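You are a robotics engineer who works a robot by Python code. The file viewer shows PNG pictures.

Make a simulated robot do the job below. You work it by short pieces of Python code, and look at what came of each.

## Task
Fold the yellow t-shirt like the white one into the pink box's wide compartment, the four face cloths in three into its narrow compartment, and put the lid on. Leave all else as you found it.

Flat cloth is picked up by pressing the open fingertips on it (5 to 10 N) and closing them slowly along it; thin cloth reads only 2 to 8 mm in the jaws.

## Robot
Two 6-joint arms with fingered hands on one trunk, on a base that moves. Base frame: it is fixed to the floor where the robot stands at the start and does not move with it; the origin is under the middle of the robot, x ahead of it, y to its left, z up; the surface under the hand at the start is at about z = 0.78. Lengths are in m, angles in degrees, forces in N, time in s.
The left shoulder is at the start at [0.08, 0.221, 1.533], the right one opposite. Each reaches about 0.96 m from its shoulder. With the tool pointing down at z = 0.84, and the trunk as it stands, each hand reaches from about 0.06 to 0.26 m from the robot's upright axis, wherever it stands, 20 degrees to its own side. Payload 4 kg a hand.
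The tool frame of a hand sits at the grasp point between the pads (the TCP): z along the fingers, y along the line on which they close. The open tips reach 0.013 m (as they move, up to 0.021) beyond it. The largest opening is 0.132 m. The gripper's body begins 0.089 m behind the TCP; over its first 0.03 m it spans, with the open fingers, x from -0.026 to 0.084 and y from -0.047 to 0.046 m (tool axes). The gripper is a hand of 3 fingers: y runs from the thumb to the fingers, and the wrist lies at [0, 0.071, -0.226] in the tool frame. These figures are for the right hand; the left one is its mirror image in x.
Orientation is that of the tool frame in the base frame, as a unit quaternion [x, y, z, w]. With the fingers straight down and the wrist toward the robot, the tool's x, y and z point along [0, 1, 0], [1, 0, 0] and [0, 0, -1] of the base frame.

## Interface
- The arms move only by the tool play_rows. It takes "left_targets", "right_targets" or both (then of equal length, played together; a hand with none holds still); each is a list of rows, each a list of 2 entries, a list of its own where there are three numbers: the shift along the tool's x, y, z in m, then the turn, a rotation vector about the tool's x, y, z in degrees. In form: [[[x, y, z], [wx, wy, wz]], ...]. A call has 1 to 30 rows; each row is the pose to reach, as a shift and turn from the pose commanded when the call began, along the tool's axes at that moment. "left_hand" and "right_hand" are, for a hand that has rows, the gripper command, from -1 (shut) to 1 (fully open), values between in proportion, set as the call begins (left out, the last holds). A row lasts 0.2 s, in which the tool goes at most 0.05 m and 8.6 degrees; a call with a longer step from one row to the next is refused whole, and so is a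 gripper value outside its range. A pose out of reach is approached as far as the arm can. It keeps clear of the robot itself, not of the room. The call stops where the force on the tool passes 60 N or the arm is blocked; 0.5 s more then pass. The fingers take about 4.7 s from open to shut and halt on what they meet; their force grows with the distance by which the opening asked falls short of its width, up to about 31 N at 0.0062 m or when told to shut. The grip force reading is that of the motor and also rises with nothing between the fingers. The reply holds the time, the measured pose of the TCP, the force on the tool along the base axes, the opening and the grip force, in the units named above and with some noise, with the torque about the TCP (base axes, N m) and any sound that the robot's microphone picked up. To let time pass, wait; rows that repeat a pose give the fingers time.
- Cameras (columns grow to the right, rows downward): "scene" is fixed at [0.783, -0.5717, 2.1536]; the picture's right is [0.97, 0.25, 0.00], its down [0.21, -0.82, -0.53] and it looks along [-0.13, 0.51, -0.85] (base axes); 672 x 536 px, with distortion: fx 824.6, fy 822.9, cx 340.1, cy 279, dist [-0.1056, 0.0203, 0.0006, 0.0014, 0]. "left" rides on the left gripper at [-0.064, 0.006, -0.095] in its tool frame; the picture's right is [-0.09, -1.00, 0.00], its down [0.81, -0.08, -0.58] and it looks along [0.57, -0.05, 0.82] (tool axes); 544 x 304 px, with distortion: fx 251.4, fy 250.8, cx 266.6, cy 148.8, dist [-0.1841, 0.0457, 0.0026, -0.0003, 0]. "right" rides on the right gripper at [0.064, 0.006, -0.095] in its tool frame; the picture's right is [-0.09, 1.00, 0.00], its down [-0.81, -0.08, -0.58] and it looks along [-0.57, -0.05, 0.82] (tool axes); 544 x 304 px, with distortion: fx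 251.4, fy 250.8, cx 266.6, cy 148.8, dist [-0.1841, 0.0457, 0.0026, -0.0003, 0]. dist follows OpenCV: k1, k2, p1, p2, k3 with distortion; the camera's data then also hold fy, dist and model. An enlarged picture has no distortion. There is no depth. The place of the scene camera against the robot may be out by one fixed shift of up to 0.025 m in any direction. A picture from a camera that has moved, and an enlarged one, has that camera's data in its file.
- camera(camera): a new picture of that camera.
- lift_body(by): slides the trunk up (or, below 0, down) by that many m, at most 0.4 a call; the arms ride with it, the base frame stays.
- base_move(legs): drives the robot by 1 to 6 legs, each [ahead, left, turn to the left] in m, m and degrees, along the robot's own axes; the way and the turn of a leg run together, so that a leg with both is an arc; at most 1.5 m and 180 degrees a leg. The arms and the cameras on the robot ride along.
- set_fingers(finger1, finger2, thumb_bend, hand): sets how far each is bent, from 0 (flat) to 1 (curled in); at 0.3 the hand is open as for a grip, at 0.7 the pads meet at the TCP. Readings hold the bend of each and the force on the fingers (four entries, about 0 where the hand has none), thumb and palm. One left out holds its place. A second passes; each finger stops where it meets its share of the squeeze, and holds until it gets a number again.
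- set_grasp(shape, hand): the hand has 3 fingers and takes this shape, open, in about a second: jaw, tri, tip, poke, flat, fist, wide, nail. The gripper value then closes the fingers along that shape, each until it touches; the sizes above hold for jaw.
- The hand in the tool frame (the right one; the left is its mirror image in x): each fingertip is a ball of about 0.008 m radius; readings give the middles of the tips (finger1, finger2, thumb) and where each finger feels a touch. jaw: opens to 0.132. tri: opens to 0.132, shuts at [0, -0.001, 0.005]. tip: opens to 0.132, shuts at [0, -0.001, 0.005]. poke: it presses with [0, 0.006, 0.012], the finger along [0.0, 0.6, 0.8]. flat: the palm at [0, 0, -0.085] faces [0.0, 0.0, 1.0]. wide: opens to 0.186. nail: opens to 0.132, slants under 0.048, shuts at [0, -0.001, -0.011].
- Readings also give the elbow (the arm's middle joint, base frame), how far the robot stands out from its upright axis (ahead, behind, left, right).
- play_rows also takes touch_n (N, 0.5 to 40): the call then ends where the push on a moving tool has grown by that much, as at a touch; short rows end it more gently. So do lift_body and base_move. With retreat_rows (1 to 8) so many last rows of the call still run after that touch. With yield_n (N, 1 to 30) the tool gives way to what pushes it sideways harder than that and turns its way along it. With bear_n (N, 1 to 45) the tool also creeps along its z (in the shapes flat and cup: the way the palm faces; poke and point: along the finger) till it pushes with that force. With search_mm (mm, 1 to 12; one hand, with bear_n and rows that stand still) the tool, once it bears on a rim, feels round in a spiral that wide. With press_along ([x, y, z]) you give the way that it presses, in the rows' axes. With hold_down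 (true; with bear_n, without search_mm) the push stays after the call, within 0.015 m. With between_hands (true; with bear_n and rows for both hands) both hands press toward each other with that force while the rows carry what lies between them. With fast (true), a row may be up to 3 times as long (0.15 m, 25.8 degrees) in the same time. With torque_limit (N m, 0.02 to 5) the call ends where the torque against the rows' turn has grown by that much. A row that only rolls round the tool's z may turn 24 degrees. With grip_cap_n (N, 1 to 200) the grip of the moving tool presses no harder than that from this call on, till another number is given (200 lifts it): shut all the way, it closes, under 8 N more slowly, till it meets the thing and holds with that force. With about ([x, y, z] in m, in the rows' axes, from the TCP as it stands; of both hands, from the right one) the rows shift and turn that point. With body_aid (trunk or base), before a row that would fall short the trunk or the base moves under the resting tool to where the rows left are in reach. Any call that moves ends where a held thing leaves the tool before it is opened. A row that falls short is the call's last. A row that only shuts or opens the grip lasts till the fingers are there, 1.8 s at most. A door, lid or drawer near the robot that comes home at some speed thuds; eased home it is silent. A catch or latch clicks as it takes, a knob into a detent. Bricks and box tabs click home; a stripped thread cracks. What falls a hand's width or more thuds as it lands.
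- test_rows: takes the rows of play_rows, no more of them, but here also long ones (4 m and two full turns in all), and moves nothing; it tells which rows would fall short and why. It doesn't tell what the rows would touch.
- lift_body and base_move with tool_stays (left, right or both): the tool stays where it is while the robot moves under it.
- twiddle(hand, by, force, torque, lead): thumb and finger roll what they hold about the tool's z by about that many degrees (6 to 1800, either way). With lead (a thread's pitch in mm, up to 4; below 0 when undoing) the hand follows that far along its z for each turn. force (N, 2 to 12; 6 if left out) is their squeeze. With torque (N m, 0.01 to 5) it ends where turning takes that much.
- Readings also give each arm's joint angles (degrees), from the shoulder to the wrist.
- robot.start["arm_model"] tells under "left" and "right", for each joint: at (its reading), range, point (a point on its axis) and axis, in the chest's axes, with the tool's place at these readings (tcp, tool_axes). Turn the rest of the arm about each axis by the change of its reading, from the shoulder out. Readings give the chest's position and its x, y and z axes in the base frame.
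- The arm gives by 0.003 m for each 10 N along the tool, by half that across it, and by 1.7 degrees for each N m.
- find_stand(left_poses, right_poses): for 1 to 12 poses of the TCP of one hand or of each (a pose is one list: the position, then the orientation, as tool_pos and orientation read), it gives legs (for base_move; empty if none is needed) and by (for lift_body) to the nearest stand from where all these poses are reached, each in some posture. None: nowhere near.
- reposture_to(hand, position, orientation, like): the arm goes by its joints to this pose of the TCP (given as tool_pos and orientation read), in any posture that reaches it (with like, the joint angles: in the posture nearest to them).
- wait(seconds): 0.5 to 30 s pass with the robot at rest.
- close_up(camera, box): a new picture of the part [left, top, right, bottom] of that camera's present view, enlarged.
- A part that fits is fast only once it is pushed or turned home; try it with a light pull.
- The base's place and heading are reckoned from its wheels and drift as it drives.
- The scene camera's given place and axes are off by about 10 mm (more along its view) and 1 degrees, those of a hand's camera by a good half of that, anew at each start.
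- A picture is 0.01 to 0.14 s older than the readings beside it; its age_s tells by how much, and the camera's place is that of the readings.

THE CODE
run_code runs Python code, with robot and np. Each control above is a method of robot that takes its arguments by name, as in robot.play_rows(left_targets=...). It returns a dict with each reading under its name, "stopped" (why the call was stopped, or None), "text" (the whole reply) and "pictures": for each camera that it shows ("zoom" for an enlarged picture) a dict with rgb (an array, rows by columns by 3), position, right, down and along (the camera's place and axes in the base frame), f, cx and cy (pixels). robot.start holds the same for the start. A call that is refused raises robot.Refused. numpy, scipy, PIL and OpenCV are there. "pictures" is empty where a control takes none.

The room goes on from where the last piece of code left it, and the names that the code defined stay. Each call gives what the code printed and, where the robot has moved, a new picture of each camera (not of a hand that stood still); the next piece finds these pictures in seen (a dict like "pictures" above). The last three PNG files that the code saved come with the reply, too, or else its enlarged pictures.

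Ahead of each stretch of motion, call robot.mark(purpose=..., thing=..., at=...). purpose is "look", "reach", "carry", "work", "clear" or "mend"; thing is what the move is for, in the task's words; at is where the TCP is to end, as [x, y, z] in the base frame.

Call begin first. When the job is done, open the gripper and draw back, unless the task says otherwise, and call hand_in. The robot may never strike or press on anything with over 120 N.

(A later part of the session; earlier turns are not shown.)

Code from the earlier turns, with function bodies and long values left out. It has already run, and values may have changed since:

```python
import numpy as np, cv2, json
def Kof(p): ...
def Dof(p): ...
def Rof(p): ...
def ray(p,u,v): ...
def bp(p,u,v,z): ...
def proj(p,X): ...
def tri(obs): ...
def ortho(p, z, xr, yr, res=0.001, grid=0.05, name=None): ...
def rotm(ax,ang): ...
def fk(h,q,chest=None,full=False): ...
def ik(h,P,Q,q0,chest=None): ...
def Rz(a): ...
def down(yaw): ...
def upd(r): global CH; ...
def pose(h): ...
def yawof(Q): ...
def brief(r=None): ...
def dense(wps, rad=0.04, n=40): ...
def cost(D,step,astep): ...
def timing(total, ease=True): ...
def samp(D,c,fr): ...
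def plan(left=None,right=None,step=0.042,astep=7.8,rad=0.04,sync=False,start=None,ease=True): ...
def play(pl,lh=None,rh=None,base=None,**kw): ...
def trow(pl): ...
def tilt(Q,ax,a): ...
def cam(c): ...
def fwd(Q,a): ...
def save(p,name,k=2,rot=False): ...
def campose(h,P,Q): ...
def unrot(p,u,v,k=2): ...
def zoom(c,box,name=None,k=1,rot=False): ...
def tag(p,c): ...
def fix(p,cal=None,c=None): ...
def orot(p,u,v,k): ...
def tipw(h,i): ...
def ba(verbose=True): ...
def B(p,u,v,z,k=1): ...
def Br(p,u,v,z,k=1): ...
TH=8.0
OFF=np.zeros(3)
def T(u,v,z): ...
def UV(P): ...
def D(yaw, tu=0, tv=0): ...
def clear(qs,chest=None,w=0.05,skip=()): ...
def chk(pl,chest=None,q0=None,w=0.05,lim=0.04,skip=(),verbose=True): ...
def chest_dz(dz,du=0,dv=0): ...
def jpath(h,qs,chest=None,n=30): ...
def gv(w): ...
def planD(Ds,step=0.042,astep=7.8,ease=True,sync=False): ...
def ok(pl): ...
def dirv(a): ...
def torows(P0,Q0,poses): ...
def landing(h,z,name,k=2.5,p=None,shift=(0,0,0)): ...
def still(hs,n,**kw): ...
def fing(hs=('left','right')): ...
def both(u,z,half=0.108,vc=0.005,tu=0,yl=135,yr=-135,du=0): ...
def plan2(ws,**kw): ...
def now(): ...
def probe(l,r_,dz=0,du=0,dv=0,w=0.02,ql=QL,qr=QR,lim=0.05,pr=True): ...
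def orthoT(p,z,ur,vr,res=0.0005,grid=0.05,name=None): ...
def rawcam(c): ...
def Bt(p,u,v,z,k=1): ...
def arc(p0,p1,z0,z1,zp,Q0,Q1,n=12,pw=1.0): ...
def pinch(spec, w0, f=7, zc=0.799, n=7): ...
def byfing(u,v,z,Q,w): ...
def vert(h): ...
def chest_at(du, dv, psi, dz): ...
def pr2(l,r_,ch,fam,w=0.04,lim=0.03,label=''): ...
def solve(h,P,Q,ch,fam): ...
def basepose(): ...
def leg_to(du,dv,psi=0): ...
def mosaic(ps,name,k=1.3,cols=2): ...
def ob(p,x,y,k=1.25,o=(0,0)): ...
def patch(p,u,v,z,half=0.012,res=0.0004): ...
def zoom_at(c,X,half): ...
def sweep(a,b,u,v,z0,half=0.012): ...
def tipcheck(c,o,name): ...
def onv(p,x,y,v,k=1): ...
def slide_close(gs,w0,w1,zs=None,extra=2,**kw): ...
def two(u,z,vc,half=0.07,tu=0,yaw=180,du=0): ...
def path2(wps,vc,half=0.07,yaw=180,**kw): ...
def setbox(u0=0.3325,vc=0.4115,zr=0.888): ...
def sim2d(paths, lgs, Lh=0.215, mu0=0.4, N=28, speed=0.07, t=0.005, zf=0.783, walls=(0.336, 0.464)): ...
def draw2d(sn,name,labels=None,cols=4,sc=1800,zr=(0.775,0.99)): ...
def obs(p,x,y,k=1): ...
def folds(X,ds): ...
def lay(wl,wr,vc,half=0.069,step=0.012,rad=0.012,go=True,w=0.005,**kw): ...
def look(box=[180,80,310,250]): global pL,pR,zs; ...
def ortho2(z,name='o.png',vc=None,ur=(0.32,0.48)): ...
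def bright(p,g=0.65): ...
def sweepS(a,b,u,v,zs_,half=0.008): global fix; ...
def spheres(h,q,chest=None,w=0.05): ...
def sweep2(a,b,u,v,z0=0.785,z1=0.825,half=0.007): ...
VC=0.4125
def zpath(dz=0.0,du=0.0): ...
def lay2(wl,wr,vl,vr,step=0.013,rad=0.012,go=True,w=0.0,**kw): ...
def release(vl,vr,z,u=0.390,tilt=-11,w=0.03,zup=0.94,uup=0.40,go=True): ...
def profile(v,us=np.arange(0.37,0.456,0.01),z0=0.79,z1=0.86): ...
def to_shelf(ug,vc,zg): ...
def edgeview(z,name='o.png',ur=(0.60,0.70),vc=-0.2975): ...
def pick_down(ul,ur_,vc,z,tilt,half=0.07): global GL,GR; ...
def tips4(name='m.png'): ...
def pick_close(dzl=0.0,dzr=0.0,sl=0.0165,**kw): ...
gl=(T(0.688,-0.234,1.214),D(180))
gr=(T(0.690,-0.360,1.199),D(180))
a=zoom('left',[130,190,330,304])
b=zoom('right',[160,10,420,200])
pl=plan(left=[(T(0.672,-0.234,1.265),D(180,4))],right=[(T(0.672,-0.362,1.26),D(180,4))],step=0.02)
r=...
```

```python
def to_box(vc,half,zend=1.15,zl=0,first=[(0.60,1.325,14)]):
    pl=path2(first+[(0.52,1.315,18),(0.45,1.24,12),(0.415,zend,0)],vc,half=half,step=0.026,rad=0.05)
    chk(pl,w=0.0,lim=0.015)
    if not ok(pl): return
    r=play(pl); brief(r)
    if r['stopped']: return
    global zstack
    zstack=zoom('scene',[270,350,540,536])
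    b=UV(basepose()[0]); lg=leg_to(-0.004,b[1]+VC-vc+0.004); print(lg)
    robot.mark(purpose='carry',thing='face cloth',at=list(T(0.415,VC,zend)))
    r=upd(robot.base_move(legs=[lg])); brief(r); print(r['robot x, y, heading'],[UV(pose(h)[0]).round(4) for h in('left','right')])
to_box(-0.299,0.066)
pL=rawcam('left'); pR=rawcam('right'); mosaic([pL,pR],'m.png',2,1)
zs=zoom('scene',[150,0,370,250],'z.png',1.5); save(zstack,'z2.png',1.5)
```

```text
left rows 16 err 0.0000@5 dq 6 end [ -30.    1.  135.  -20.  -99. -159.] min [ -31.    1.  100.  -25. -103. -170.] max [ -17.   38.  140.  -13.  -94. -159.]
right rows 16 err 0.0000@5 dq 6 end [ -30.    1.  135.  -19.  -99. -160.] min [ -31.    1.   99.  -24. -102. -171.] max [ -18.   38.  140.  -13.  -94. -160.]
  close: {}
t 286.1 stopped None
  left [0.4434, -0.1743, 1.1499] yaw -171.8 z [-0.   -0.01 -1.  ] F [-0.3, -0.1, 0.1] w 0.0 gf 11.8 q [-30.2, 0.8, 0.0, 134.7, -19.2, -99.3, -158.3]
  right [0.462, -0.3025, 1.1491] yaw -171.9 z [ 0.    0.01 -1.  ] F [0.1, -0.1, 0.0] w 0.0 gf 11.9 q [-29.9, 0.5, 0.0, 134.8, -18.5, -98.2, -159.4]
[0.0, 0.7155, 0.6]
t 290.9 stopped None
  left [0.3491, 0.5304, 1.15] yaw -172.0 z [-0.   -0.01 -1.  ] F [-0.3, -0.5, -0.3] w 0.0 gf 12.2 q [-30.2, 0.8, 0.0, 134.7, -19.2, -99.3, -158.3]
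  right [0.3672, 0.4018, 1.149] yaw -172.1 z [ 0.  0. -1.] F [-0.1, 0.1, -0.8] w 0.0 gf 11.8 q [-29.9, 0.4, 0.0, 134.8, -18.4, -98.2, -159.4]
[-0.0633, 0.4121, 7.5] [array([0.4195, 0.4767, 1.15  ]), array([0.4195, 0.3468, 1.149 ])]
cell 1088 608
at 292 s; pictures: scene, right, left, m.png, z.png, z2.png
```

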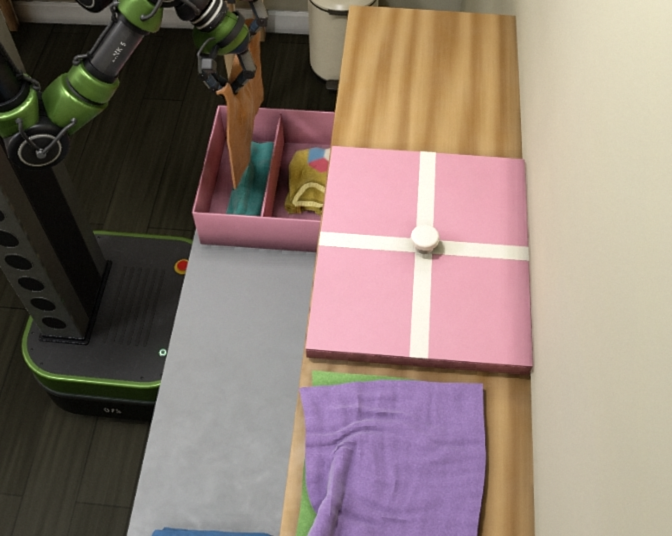

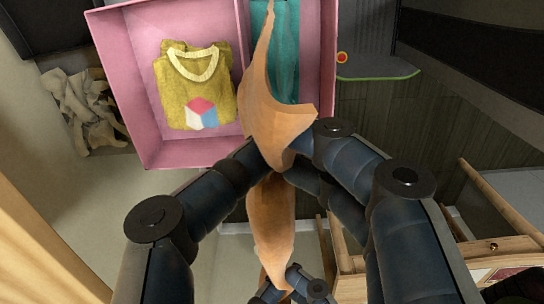

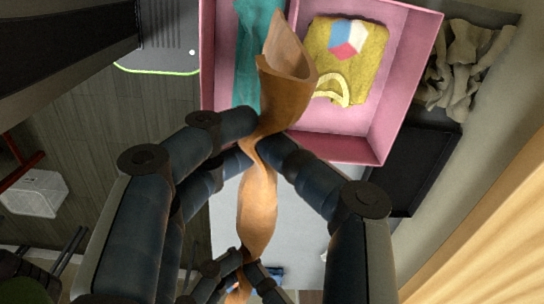

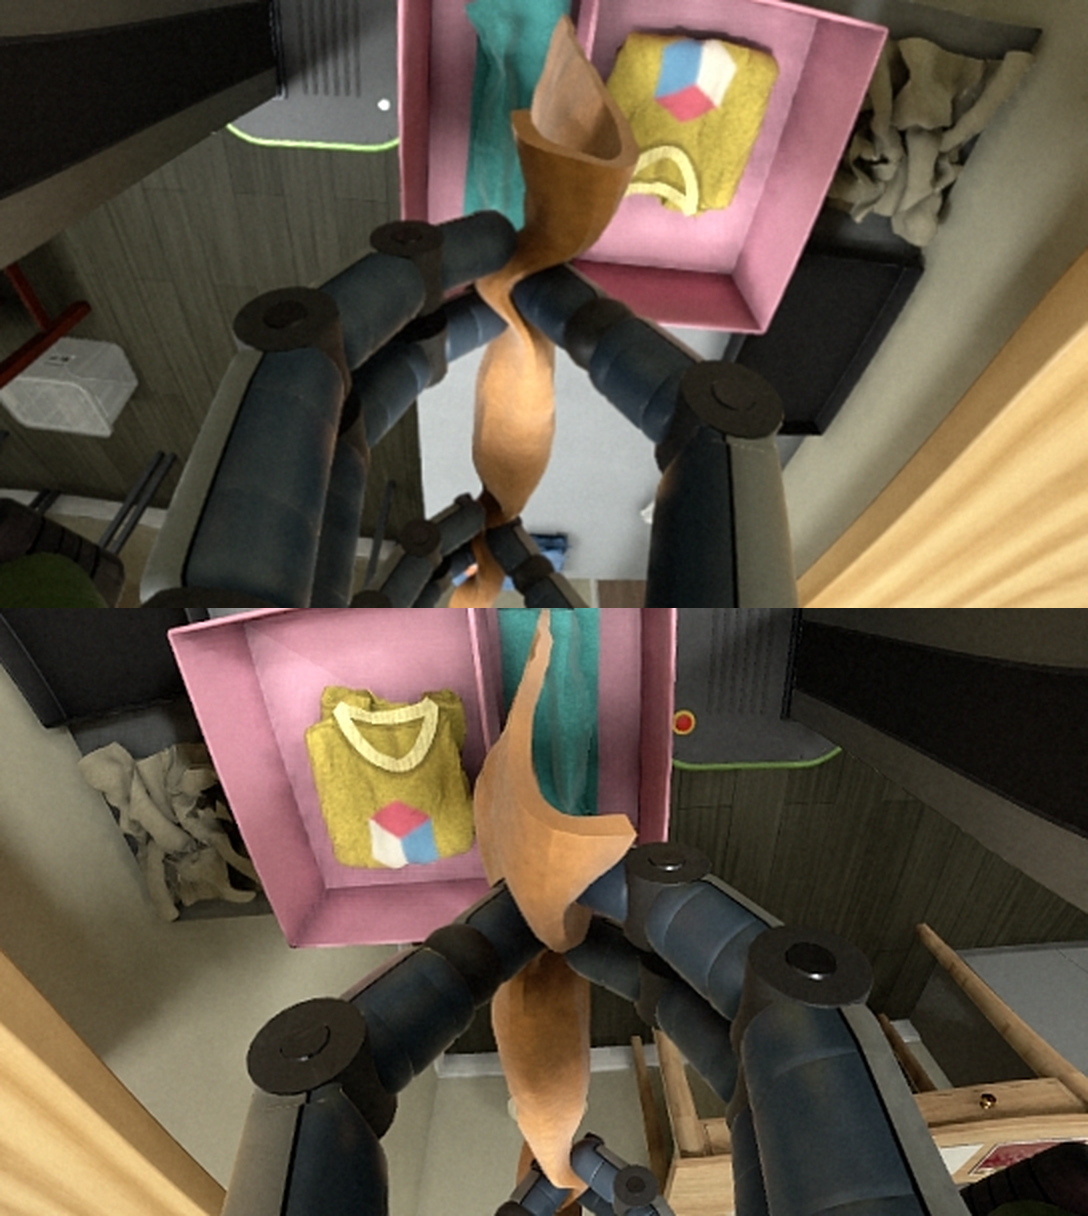

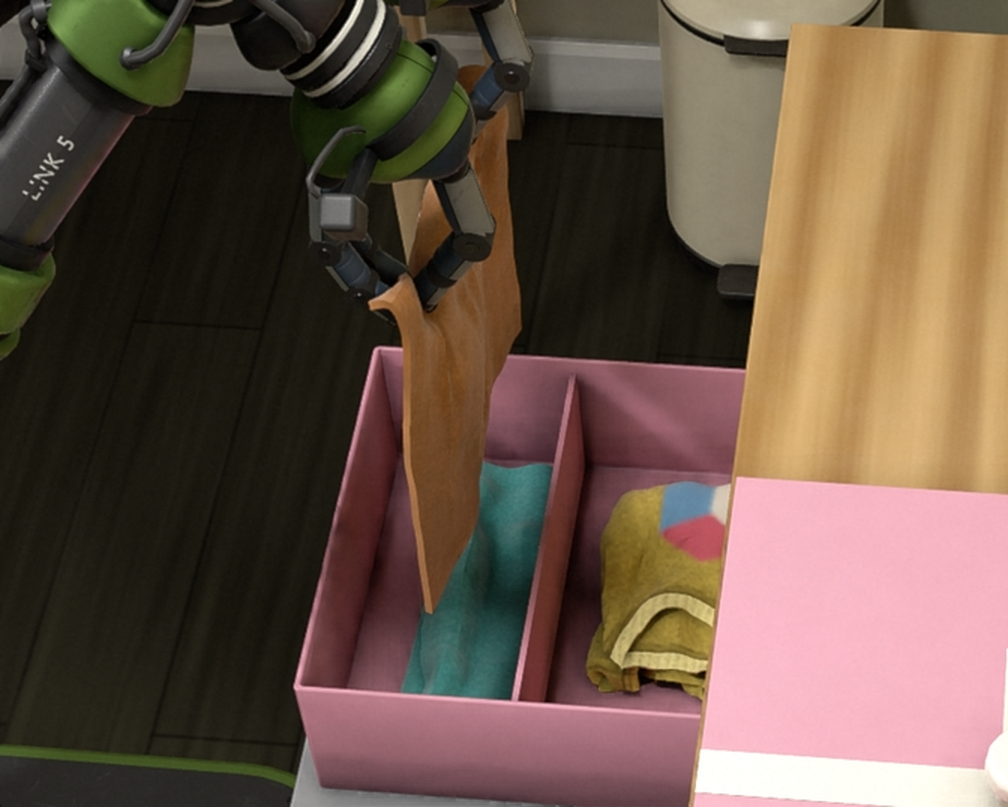

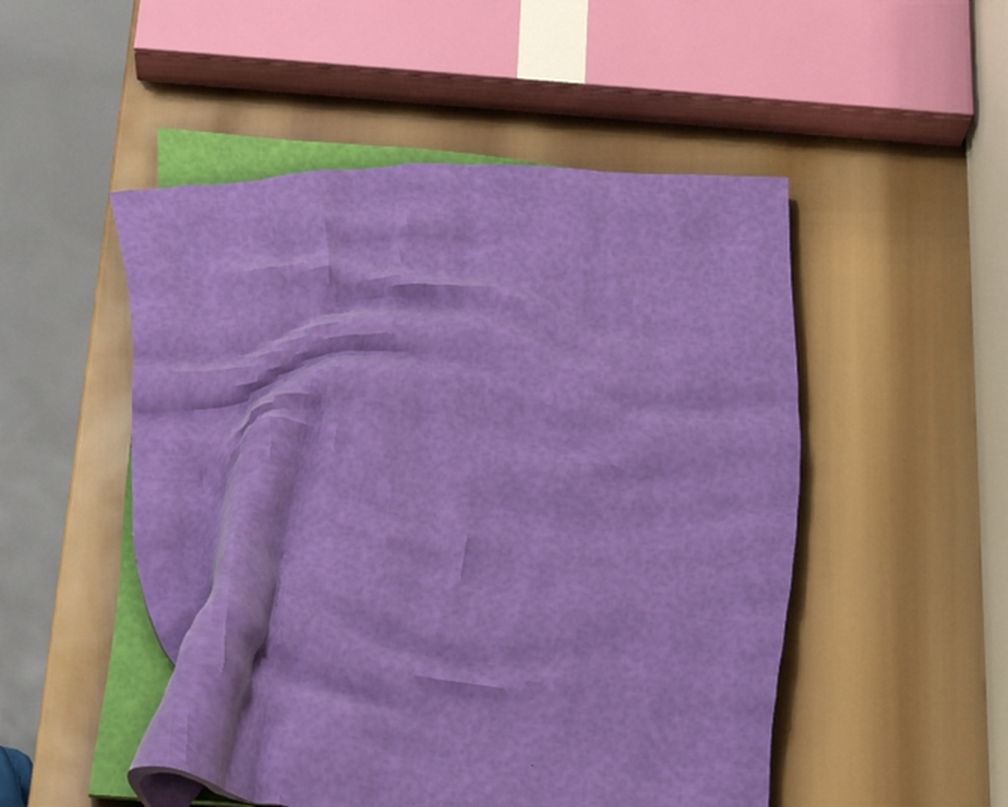

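```python
def regbox(pts):
    # pts: (pic,x,y,k,model u,model v) rim corners -> offset of the odometry frame against the scene frame
    d=np.array([Bt(p_,x,y,0.8875,k)[:2]-np.array([mu,mv]) for p_,x,y,k,mu,mv in pts]); print(d.round(4)); return d.mean(0)
FL,FR=(0.6775,0.558),(0.6775,0.2727)
d=regbox([(pL,888,28,2)+FL,(pL,765,332,2)+FR,(pR,168,23,2)+FR,(pR,292,338,2)+FL]); print(d)
print('near wall',Bt(pL,399,100,0.8875,2).round(4),Bt(pR,674,150,0.8875,2).round(4),'divider',Bt(pL,585,20,0.883,2).round(4),Bt(pR,476,40,0.883,2).round(4))
SOFF=np.array([d[0],d[1],0])
for nm,(p_,a,b) in {'botright':(pR,(546,0),(430,612)),'botleft':(pL,(566,17),(520,328))}.items():
    X,e=tri([ob(p_,*a,k=2),obs(zs,*b,k=1.5)]); print(nm,UV(X).round(4),np.round(e,4))
```

```text
[[-0.001  -0.0065]
 [-0.0012 -0.0066]
 [-0.0041 -0.0042]
 [-0.003  -0.0058]]
[-0.0023 -0.0058]
near wall [0.3311 0.4517 0.8875] [0.3274 0.4021 0.8875] divider [0.4573 0.5177 0.883 ] [0.4602 0.3159 0.883 ]
botright [0.4141 0.293  0.9362] [0.0017 0.0017]
botleft [0.4392 0.5229 0.9452] [0.0009 0.0009]
at 292 s; pictures: none, as the robot has not moved
```

```python
VC=0.4095; setbox(0.329,VC)
def zpath2(dz=0.0,u0=0.432,d2=-0.010,end=(0.396,0.823,-16)):
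    P=[(u0,1.012,0),(u0-0.001,0.998,0),(0.40,0.985,0),(0.368,0.949,0),(0.358,0.917,0),(0.393,0.909+d2/2,8),(0.431,0.895+d2,16),(0.429,0.867+d2/2,22),(0.411,0.844,8),end]
    return [(u,z+dz,t) for u,z,t in P]
paths=[zpath()]*2+[zpath2()]*2+[zpath2(d2=-0.005)]*2+[zpath2(d2=-0.015)]*2; lgs=[0.011,0.014]*4
sn,ds=sim2d(paths,lgs,Lh=0.213,mu0=[0.4]*2+[0.7]*6,N=40,speed=0.06,t=0.006,zf=0.7865,walls=(0.333,0.460),rel=0.01)
for b in range(8): print(lgs[b],folds(sn[-2,b],ds[b]))
draw2d(sn[3:-1],'s.png',['%s'%x for x in lgs],zr=(0.775,0.94))
```

```text
0.011 bot 0.071 mid 0.082 top 0.060 | edge 0.443 near 0.372 far 0.448 topedge 0.401 h 0.038
0.014 bot 0.066 mid 0.093 top 0.055 | edge 0.431 near 0.366 far 0.446 topedge 0.401 h 0.038
0.011 bot 0.082 mid 0.076 top 0.055 | edge 0.442 near 0.365 far 0.436 topedge 0.396 h 0.040
0.014 bot 0.071 mid 0.087 top 0.055 | edge 0.432 near 0.362 far 0.437 topedge 0.396 h 0.040
0.011 bot 0.076 mid 0.076 top 0.060 | edge 0.442 near 0.366 far 0.440 topedge 0.396 h 0.040
0.014 bot 0.071 mid 0.082 top 0.060 | edge 0.432 near 0.363 far 0.439 topedge 0.396 h 0.040
0.011 bot 0.082 mid 0.076 top 0.055 | edge 0.442 near 0.361 far 0.435 topedge 0.396 h 0.040
0.014 bot 0.076 mid 0.082 top 0.055 | edge 0.432 near 0.359 far 0.436 topedge 0.396 h 0.040
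at 292 s; pictures: s.png
```

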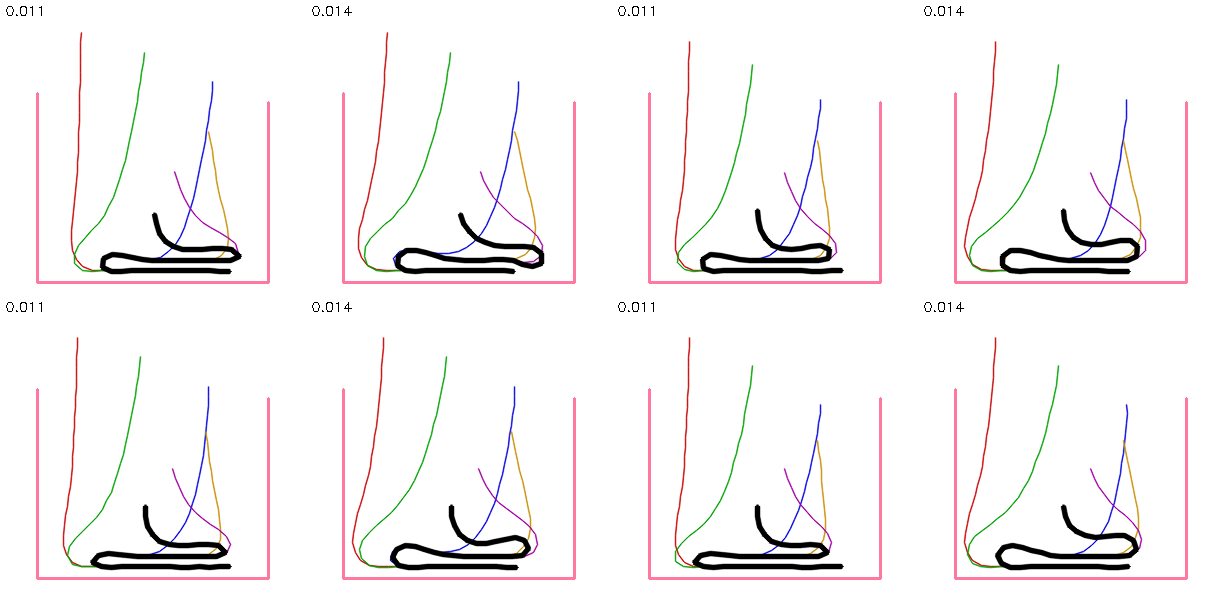

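```python
def mkpath(fl,Lh,u0,end,d2=-0.007,uf=0.431):
    dz=fl-0.7865+Lh-0.217
    P=[(u0,1.035+dz,0),(u0,1.012+dz,0),(u0-0.001,0.998+dz,0),(0.40,0.985+dz,0),(0.368,0.949+dz,0),(0.358,0.918+dz,0),(0.393,0.909+d2/2+dz,8),(uf,0.895+d2+dz,16),(uf-0.002,0.867+d2/2+dz,20),(0.410,0.845+(dz+fl-0.7865)/2,6),(end[0],0.823+fl-0.7865,end[1])]
    return P
wl=mkpath(0.808,0.205,0.424,(0.394,-13)); wr=mkpath(0.808,0.213,0.441,(0.392,-15))
pl=lay2(wl,wr,VC+0.068,VC-0.064,go=False,step=0.013)
q=chk({h:pl[h][-1:] for h in pl},w=0.0,lim=0.02)
for u,t in((0.386,-16),(0.384,-18),(0.388,-12)):
    print(u,t); q=chk({'left':[(T(u,VC+0.068,0.845),D(180,t))],'right':[(T(u,VC-0.064,0.845),D(180,t))]},w=0.028,lim=0.02)
```

```text
left rows 34 err 0.0000@32 dq 12 end [ -28.   -6.   89.  -14.  -60. -147.] min [ -37.  -18.   89.  -52.  -98. -158.] max [ -28.    0.  134.  -14.  -41. -114.]
right rows 34 err 0.0000@26 dq 11 end [ -27.   -5.   89.  -12.  -61. -150.] min [ -36.  -19.   89.  -50.  -97. -159.] max [ -27.    0.  134.  -12.  -40. -118.]
  close: {'l:bD': (0.004, 'fing', 32), 'r:bD': (0.005, 'fing', 32)}
left rows 1 err 0.0000@0 dq 0 end [ -28.   -6.   89.  -14.  -60. -147.] min [ -28.   -6.   89.  -14.  -60. -147.] max [ -28.   -6.   89.  -14.  -60. -147.]
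right rows 1 err 0.0000@0 dq 0 end [ -27.   -5.   89.  -12.  -61. -150.] min [ -27.   -5.   89.  -12.  -61. -150.] max [ -27.   -5.   89.  -12.  -61. -150.]
  close: {'l:bD': (0.005, 'fing', 0), 'r:bD': (0.006, 'fing', 0)}
0.386 -16
left rows 1 err 0.0000@0 dq 0 end [ -27.   -5.   89.  -12.  -63. -148.] min [ -27.   -5.   89.  -12.  -63. -148.] max [ -27.   -5.   89.  -12.  -63. -148.]
right rows 1 err 0.0000@0 dq 0 end [ -27.   -5.   89.  -12.  -62. -150.] min [ -27.   -5.   89.  -12.  -62. -150.] max [ -27.   -5.   89.  -12.  -62. -150.]
  close: {'l:bN': (0.013, 'fing', 0), 'l:bD': (0.004, 'fing', 0), 'r:bN': (0.013, 'fing', 0), 'r:bD': (0.004, 'fing', 0)}
0.384 -18
left rows 1 err 0.0000@0 dq 0 end [ -27.   -5.   88.  -11.  -64. -149.] min [ -27.   -5.   88.  -11.  -64. -149.] max [ -27.   -5.   88.  -11.  -64. -149.]
right rows 1 err 0.0000@0 dq 0 end [ -27.   -4.   88.  -10.  -64. -151.] min [ -27.   -4.   88.  -10.  -64. -151.] max [ -27.   -4.   88.  -10.  -64. -151.]
  close: {'l:bN': (0.012, 'tip', 0), 'l:bD': (0.005, 'fing', 0), 'r:bN': (0.012, 'tip', 0), 'r:bD': (0.005, 'fing', 0)}
0.388 -12
left rows 1 err 0.0000@0 dq 0 end [ -29.   -7.   91.  -15.  -60. -146.] min [ -29.   -7.   91.  -15.  -60. -146.] max [ -29.   -7.   91.  -15.  -60. -146.]
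right rows 1 err 0.0000@0 dq 0 end [ -28.   -7.   91.  -15.  -59. -148.] min [ -28.   -7.   91.  -15.  -59. -148.] max [ -28.   -7.   91.  -15.  -59. -148.]
  close: {'l:bN': (0.01, 'fing', 0), 'l:bD': (0.005, 'fing', 0), 'r:bN': (0.01, 'fing', 0), 'r:bD': (0.005, 'fing', 0)}
at 292 s; pictures: none, as the robot has not moved
```

```python
def layall(wl,wr,vl,vr,step=0.0125,go=True):
    f=lambda a,v:(T(a[0],v,a[1]),D(180,a[2]))
    Ls=[f(a,vl) for a in wl]; Rs=[f(a,vr) for a in wr]
    Dl=dense([pose('left')]+Ls,0.012); Dr=dense([pose('right')]+Rs,0.012)
    c=np.maximum(cost(Dl,step,7.8),cost(Dr,step,7.8)); c[:40]*=step/0.035; c[40:80]*=0.7
    fr=timing(c.sum()); pl={'left':samp(Dl,c,fr),'right':samp(Dr,c,fr)}
    chk(pl,w=0.0,lim=0.012)
    if go and ok(pl):
        r=play(pl); print('t',r['time_s'],r['stopped'],[(UV(pose(h)[0]).round(3).tolist(),r[h+'_contact_force'],r[h+'_gripper_width']) for h in('left','right')])
def boxlook(z):
    global pL,pR,zs
    pL=rawcam('left'); pR=rawcam('right')
    a=zoom('right',[120,0,430,190]); c=zoom('left',[120,0,430,190]); mosaic([bright(x,0.6) for x in(a,c)],'m.png',1.8,1); ortho2(z)
robot.mark(purpose='work',thing='face cloth',at=list(T(0.393,VC,0.845)))
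layall(wl,wr,VC+0.068,VC-0.064,step=0.013); boxlook(0.822)
```

```text
left rows 29 err 0.0000@27 dq 11 end [ -28.   -6.   89.  -14.  -60. -147.] min [ -37.  -18.   89.  -53.  -96. -157.] max [ -28.   -1.  133.  -14.  -41. -113.]
right rows 29 err 0.0000@21 dq 11 end [ -27.   -5.   89.  -12.  -61. -150.] min [ -36.  -19.   89.  -51.  -95. -159.] max [ -27.   -1.  133.  -12.  -40. -117.]
  close: {'l:bD': (0.004, 'fing', 27), 'r:bD': (0.005, 'fing', 27)}
t 299.7 None [([0.394, 0.477, 0.845], [-0.2, -0.2, -0.6], 0.0), ([0.393, 0.346, 0.843], [0.8, 0.4, -0.8], 0.0)]
cell 979 552
at 300 s; pictures: scene, right, left, m.png, o.png
```

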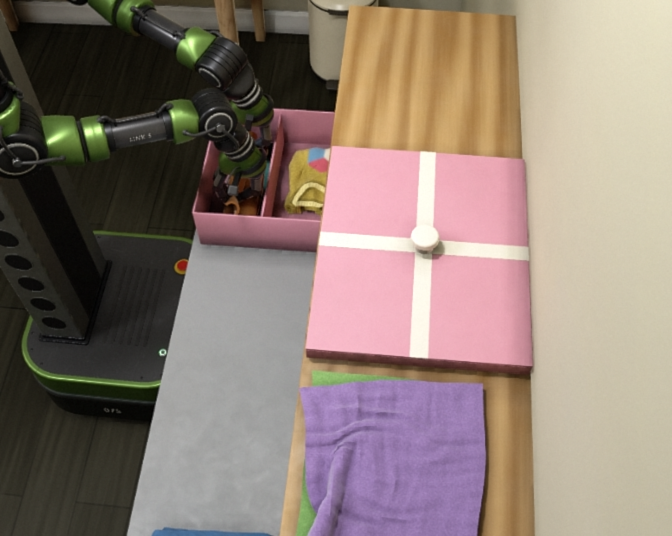

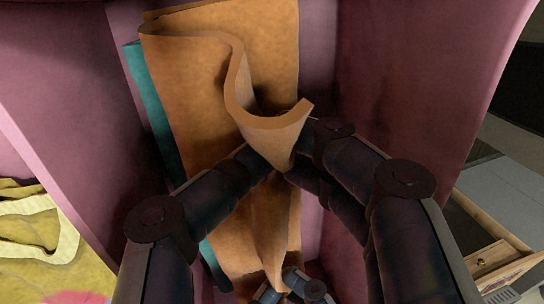

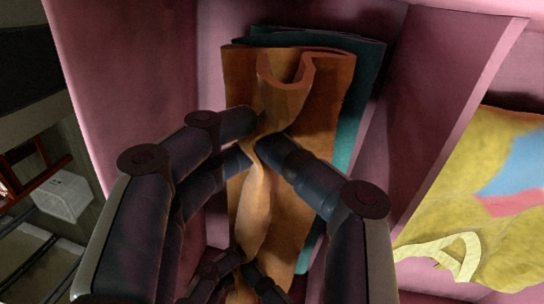

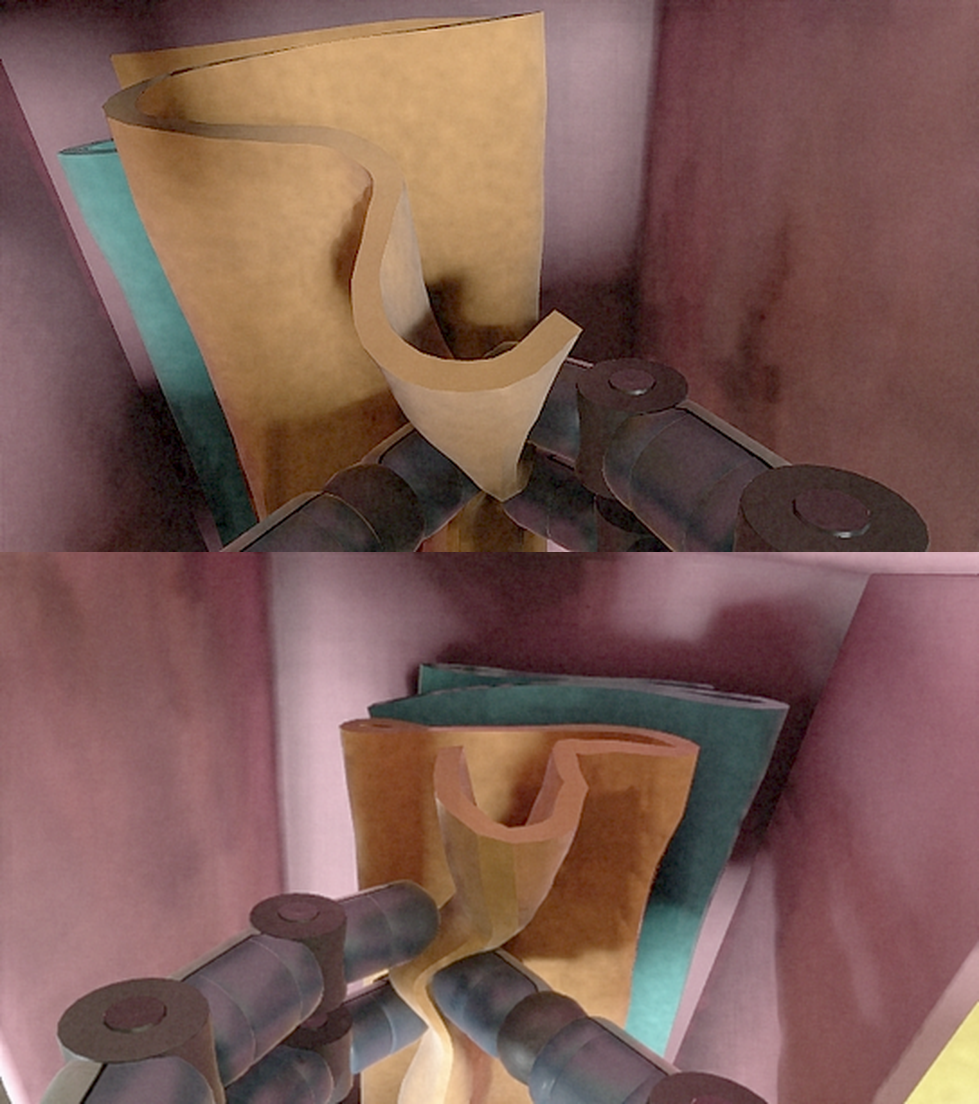

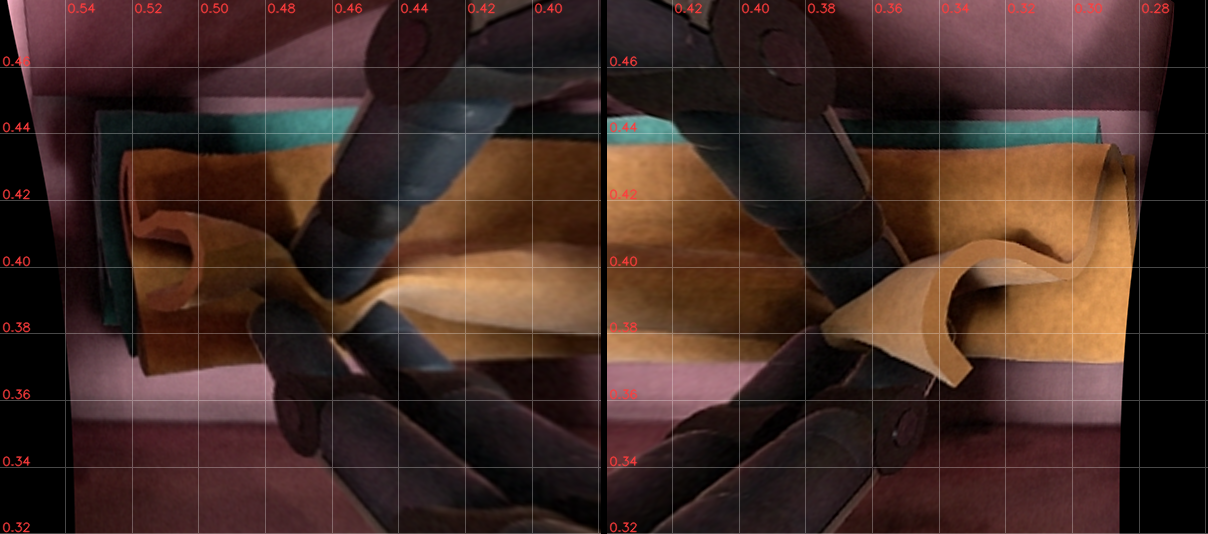

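```python
robot.mark(purpose='clear',thing='face cloth',at=list(T(0.40,VC,0.95)))
release(VC+0.068,VC-0.064,0.843,u=0.386,tilt=-15,w=0.028,zup=0.95)
boxlook(0.825); zs=zoom('scene',[185,95,305,235]); save(bright(zs),'z.png',1.5)
```

```text
left rows 9 err 0.0000@6 dq 5 end [ -32.  -14.  112.  -22.  -65. -144.] min [ -32.  -14.   89.  -22.  -68. -149.] max [ -28.   -6.  112.  -13.  -62. -144.]
right rows 9 err 0.0000@6 dq 5 end [ -31.  -14.  113.  -21.  -64. -147.] min [ -31.  -14.   89.  -21.  -68. -151.] max [ -27.   -6.  113.  -12.  -61. -147.]
  close: {'l:bN': (0.01, 'fing', 0), 'l:bD': (0.005, 'fing', 1), 'r:bN': (0.01, 'fing', 0), 'r:bD': (0.005, 'fing', 1)}
t 302.7 None [([0.4, 0.48, 0.95], [-0.3, -0.5, -0.4], 0.0274), ([0.401, 0.34, 0.951], [1.1, 0.8, -0.1], 0.0287)]
cell 979 552
at 303 s; pictures: scene, right, left, m.png, o.png, z.png
```

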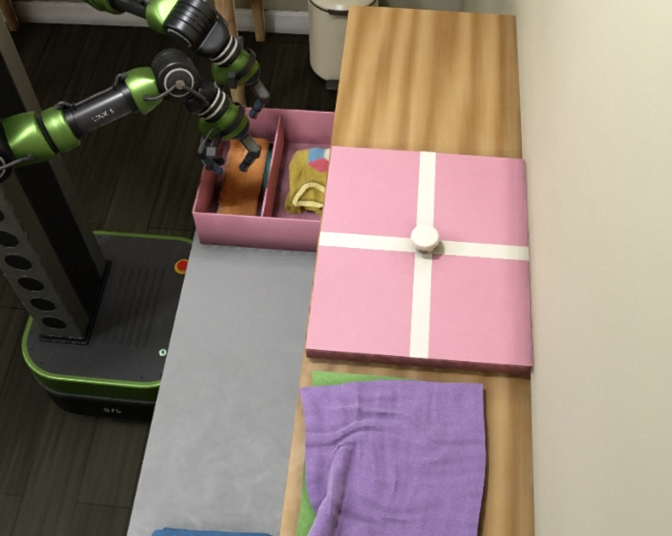

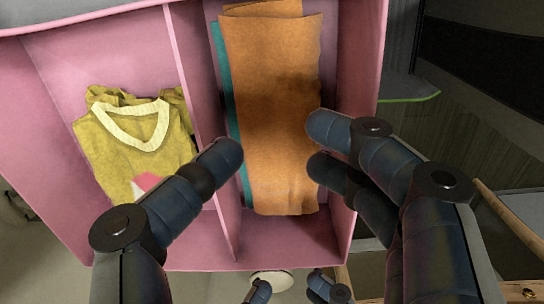

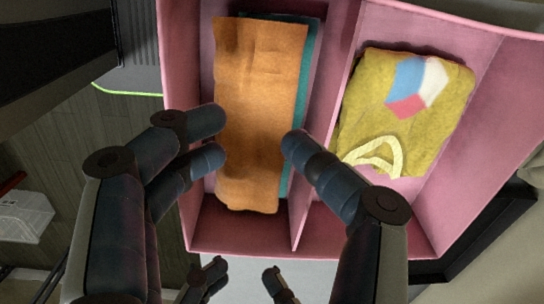

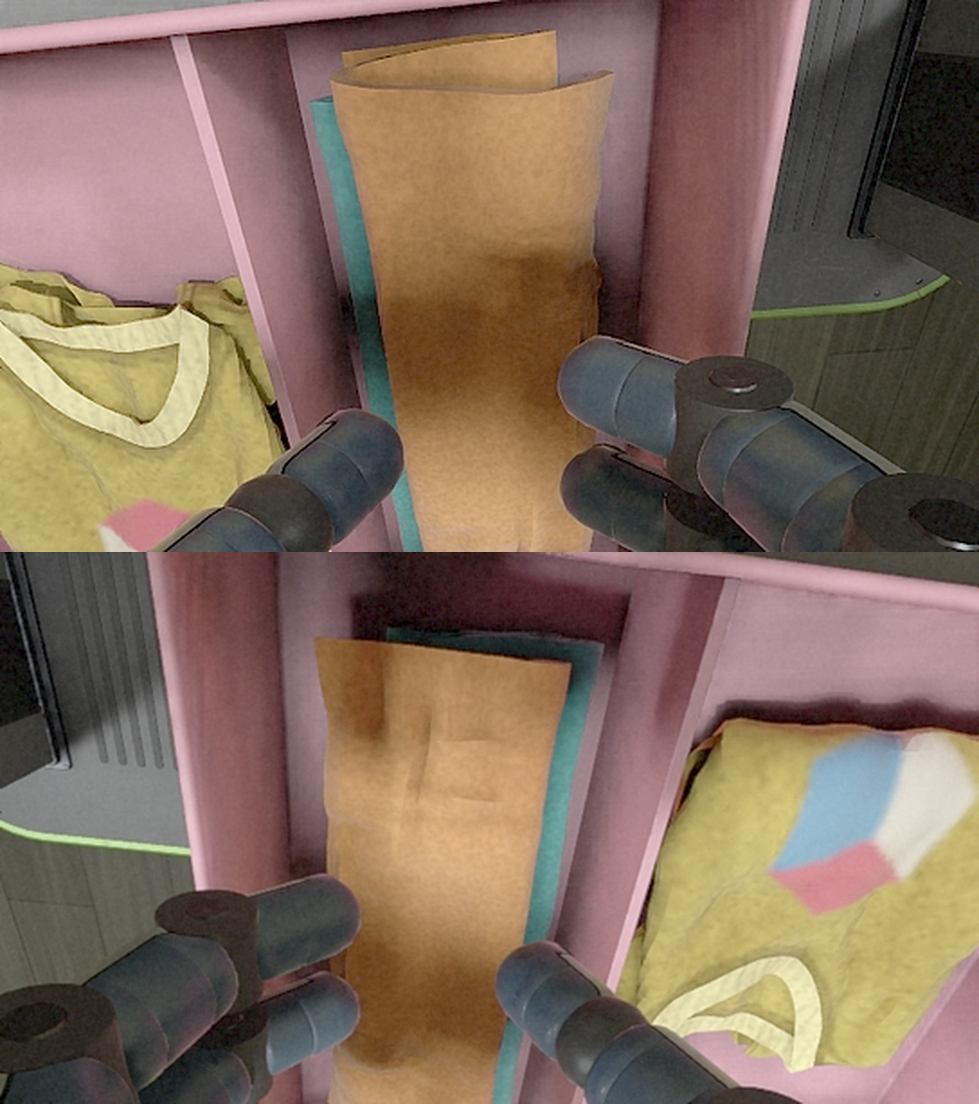

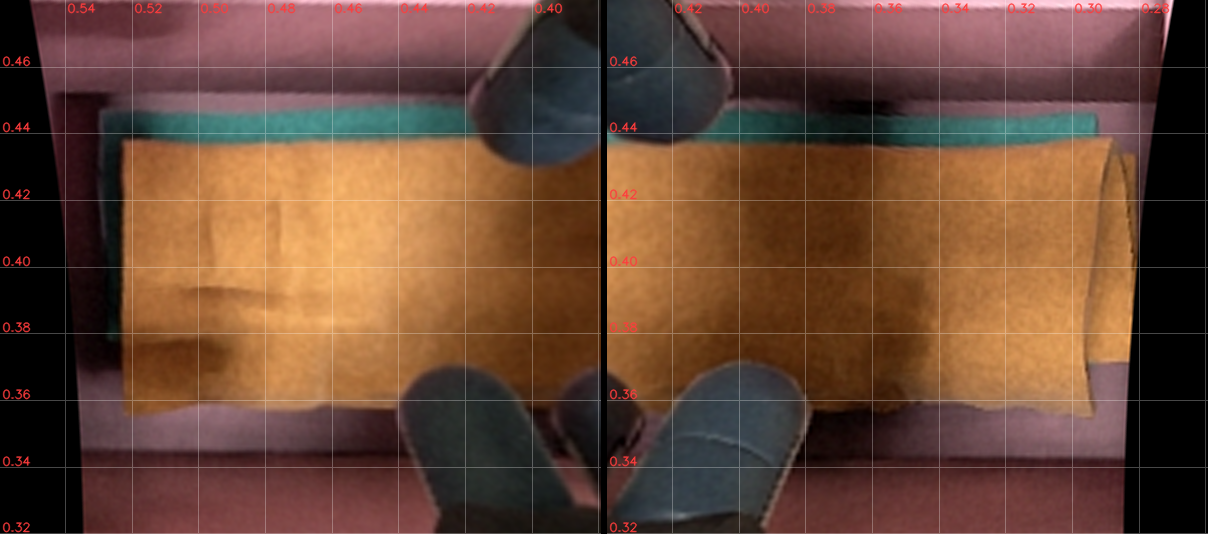

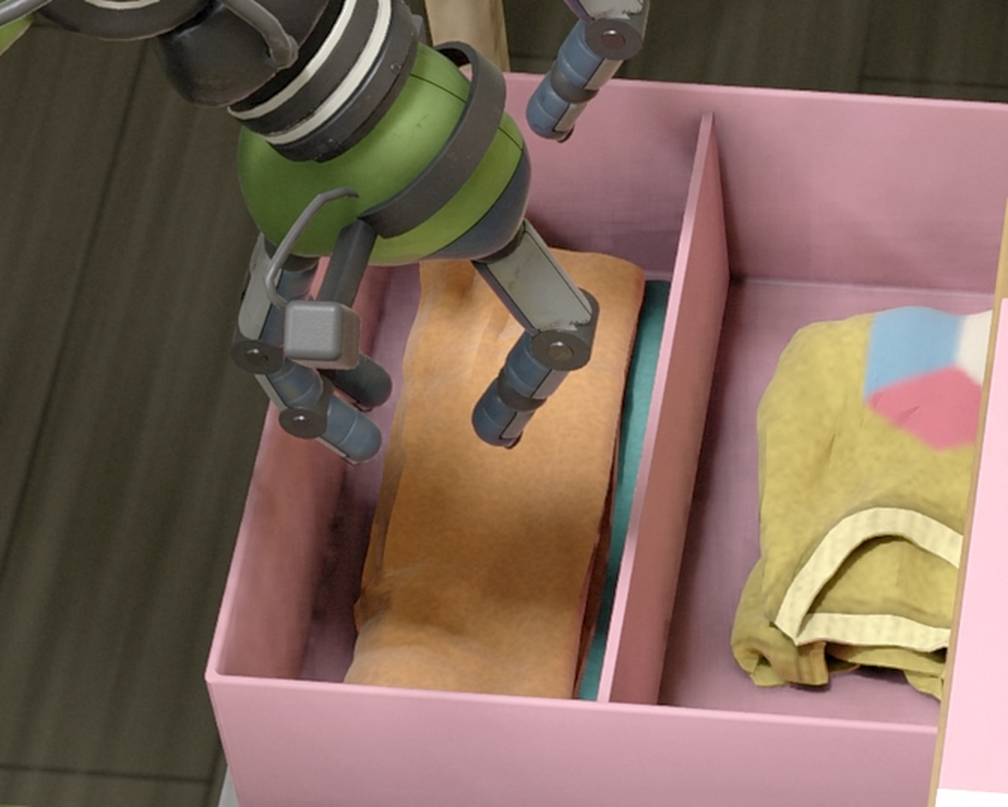

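```python
profile(0.36,np.arange(0.365,0.44,0.012),0.80,0.86); profile(0.46,np.arange(0.365,0.44,0.012),0.80,0.86)
zp=zoom('scene',[280,420,400,536],'z.png',1.7)
SAVE=(TH,OFF.copy())
zp2=zoom('scene',[275,355,500,536]); orthoT(zp2,1.163,(0.59,0.88),(-0.44,-0.15),res=0.0003,grid=0.02,name='o.png')
```

```text
v 0.36 0.365:0.8475(0.6) 0.377:0.8170(0.7) 0.389:0.8275(0.9) 0.401:0.8220(0.9) 0.413:0.8230(0.9) 0.425:0.8260(0.9) 0.437:0.8585(0.6)
v 0.46 0.365:0.8480(0.9) 0.377:0.8260(0.8) 0.389:0.8320(0.8) 0.401:0.8325(0.6) 0.413:0.8320(0.7) 0.425:0.8300(0.8) 0.437:0.8270(0.9)
at 303 s; pictures: z.png, o.png
```

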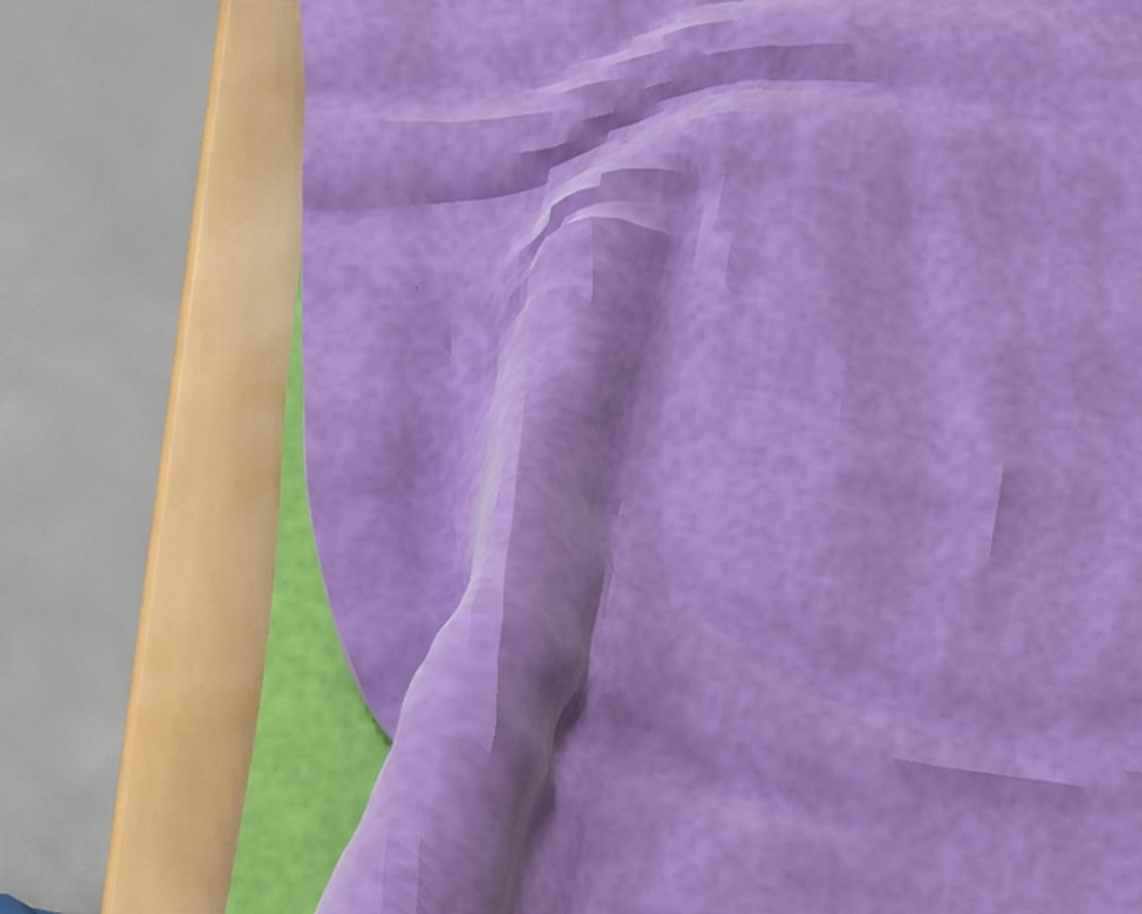

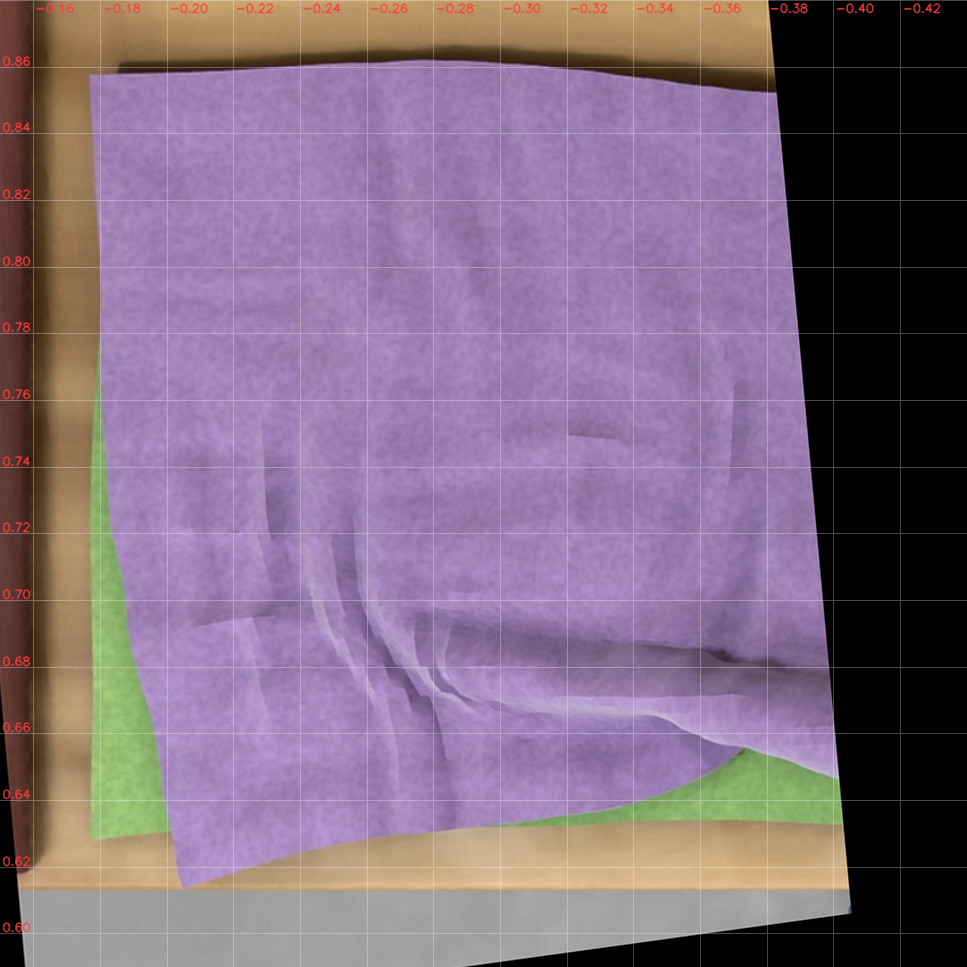

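```python
def to_shelf(ug,vc,zg,half=0.07,wl=0.034,wr=0.034,du=0):
    robot.mark(purpose='reach',thing='face cloth',at=list(T(ug,vc,zg)))
    lg=leg_to(0,vc+0.005); print(lg)
    r=upd(robot.base_move(legs=[lg])); print(r['time_s'],r['stopped'],r['robot x, y, heading'],UV(basepose()[0]).round(4))
    if r['stopped']: return
    Ls=[];Rs=[]
    for u,z,t,hf,d in[(0.45,1.12,2,0.07,0),(0.54,zg+0.015,4,(half+0.07)/2,du/2),(ug,zg,0,half,du)]:
        l,r_=two(u,z,vc,hf,t,180,d); Ls.append(l); Rs.append(r_)
    pl=plan(left=Ls,right=Rs,sync=True,step=0.045,rad=0.08)
    chk(pl,w=0.034,lim=0.03)
    if ok(pl):
        r=play(pl,lh=gv(wl),rh=gv(wr)); brief(r)
to_shelf(0.65,-0.313,1.225,half=0.062,wr=0.04,du=-0.011)
pL=rawcam('left'); pR=rawcam('right'); mosaic([pL,pR],'m.png',2,1)
```

```text
[0.0085, -0.7249, 0.5]
306.9 None [0.0391, -0.2809, 8.0] [-0.0004 -0.2836  0.    ]
left rows 12 err 0.0000@8 dq 8 end [ -21.   35.   97.  -14.  -94. -164.] min [ -32.  -12.   97.  -22. -100. -164.] max [ -21.   35.  126.  -14.  -69. -146.]
right rows 12 err 0.0000@4 dq 9 end [ -14.   35.   97.   -9.  -93. -170.] min [ -30.  -13.   97.  -20. -100. -170.] max [ -14.   35.  130.   -9.  -67. -149.]
  close: {'arms': (0.016, 'wrist-wrist', 11)}
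t 310.6 stopped None
  left [0.6675, -0.1613, 1.2247] yaw -172.1 z [ 0.  0. -1.] F [-0.2, 0.5, -0.2] w 0.033 gf 0.1 q [-21.8, 34.3, 0.0, 98.9, -14.0, -95.0, -164.6]
  right [0.7064, -0.281, 1.225] yaw -171.9 z [ 0. -0. -1.] F [0.0, -0.4, -1.2] w 0.0398 gf 0.0 q [-14.2, 34.4, 0.0, 98.8, -9.2, -93.9, -169.8]
cell 1088 608
at 311 s; pictures: scene, right, left, m.png
```

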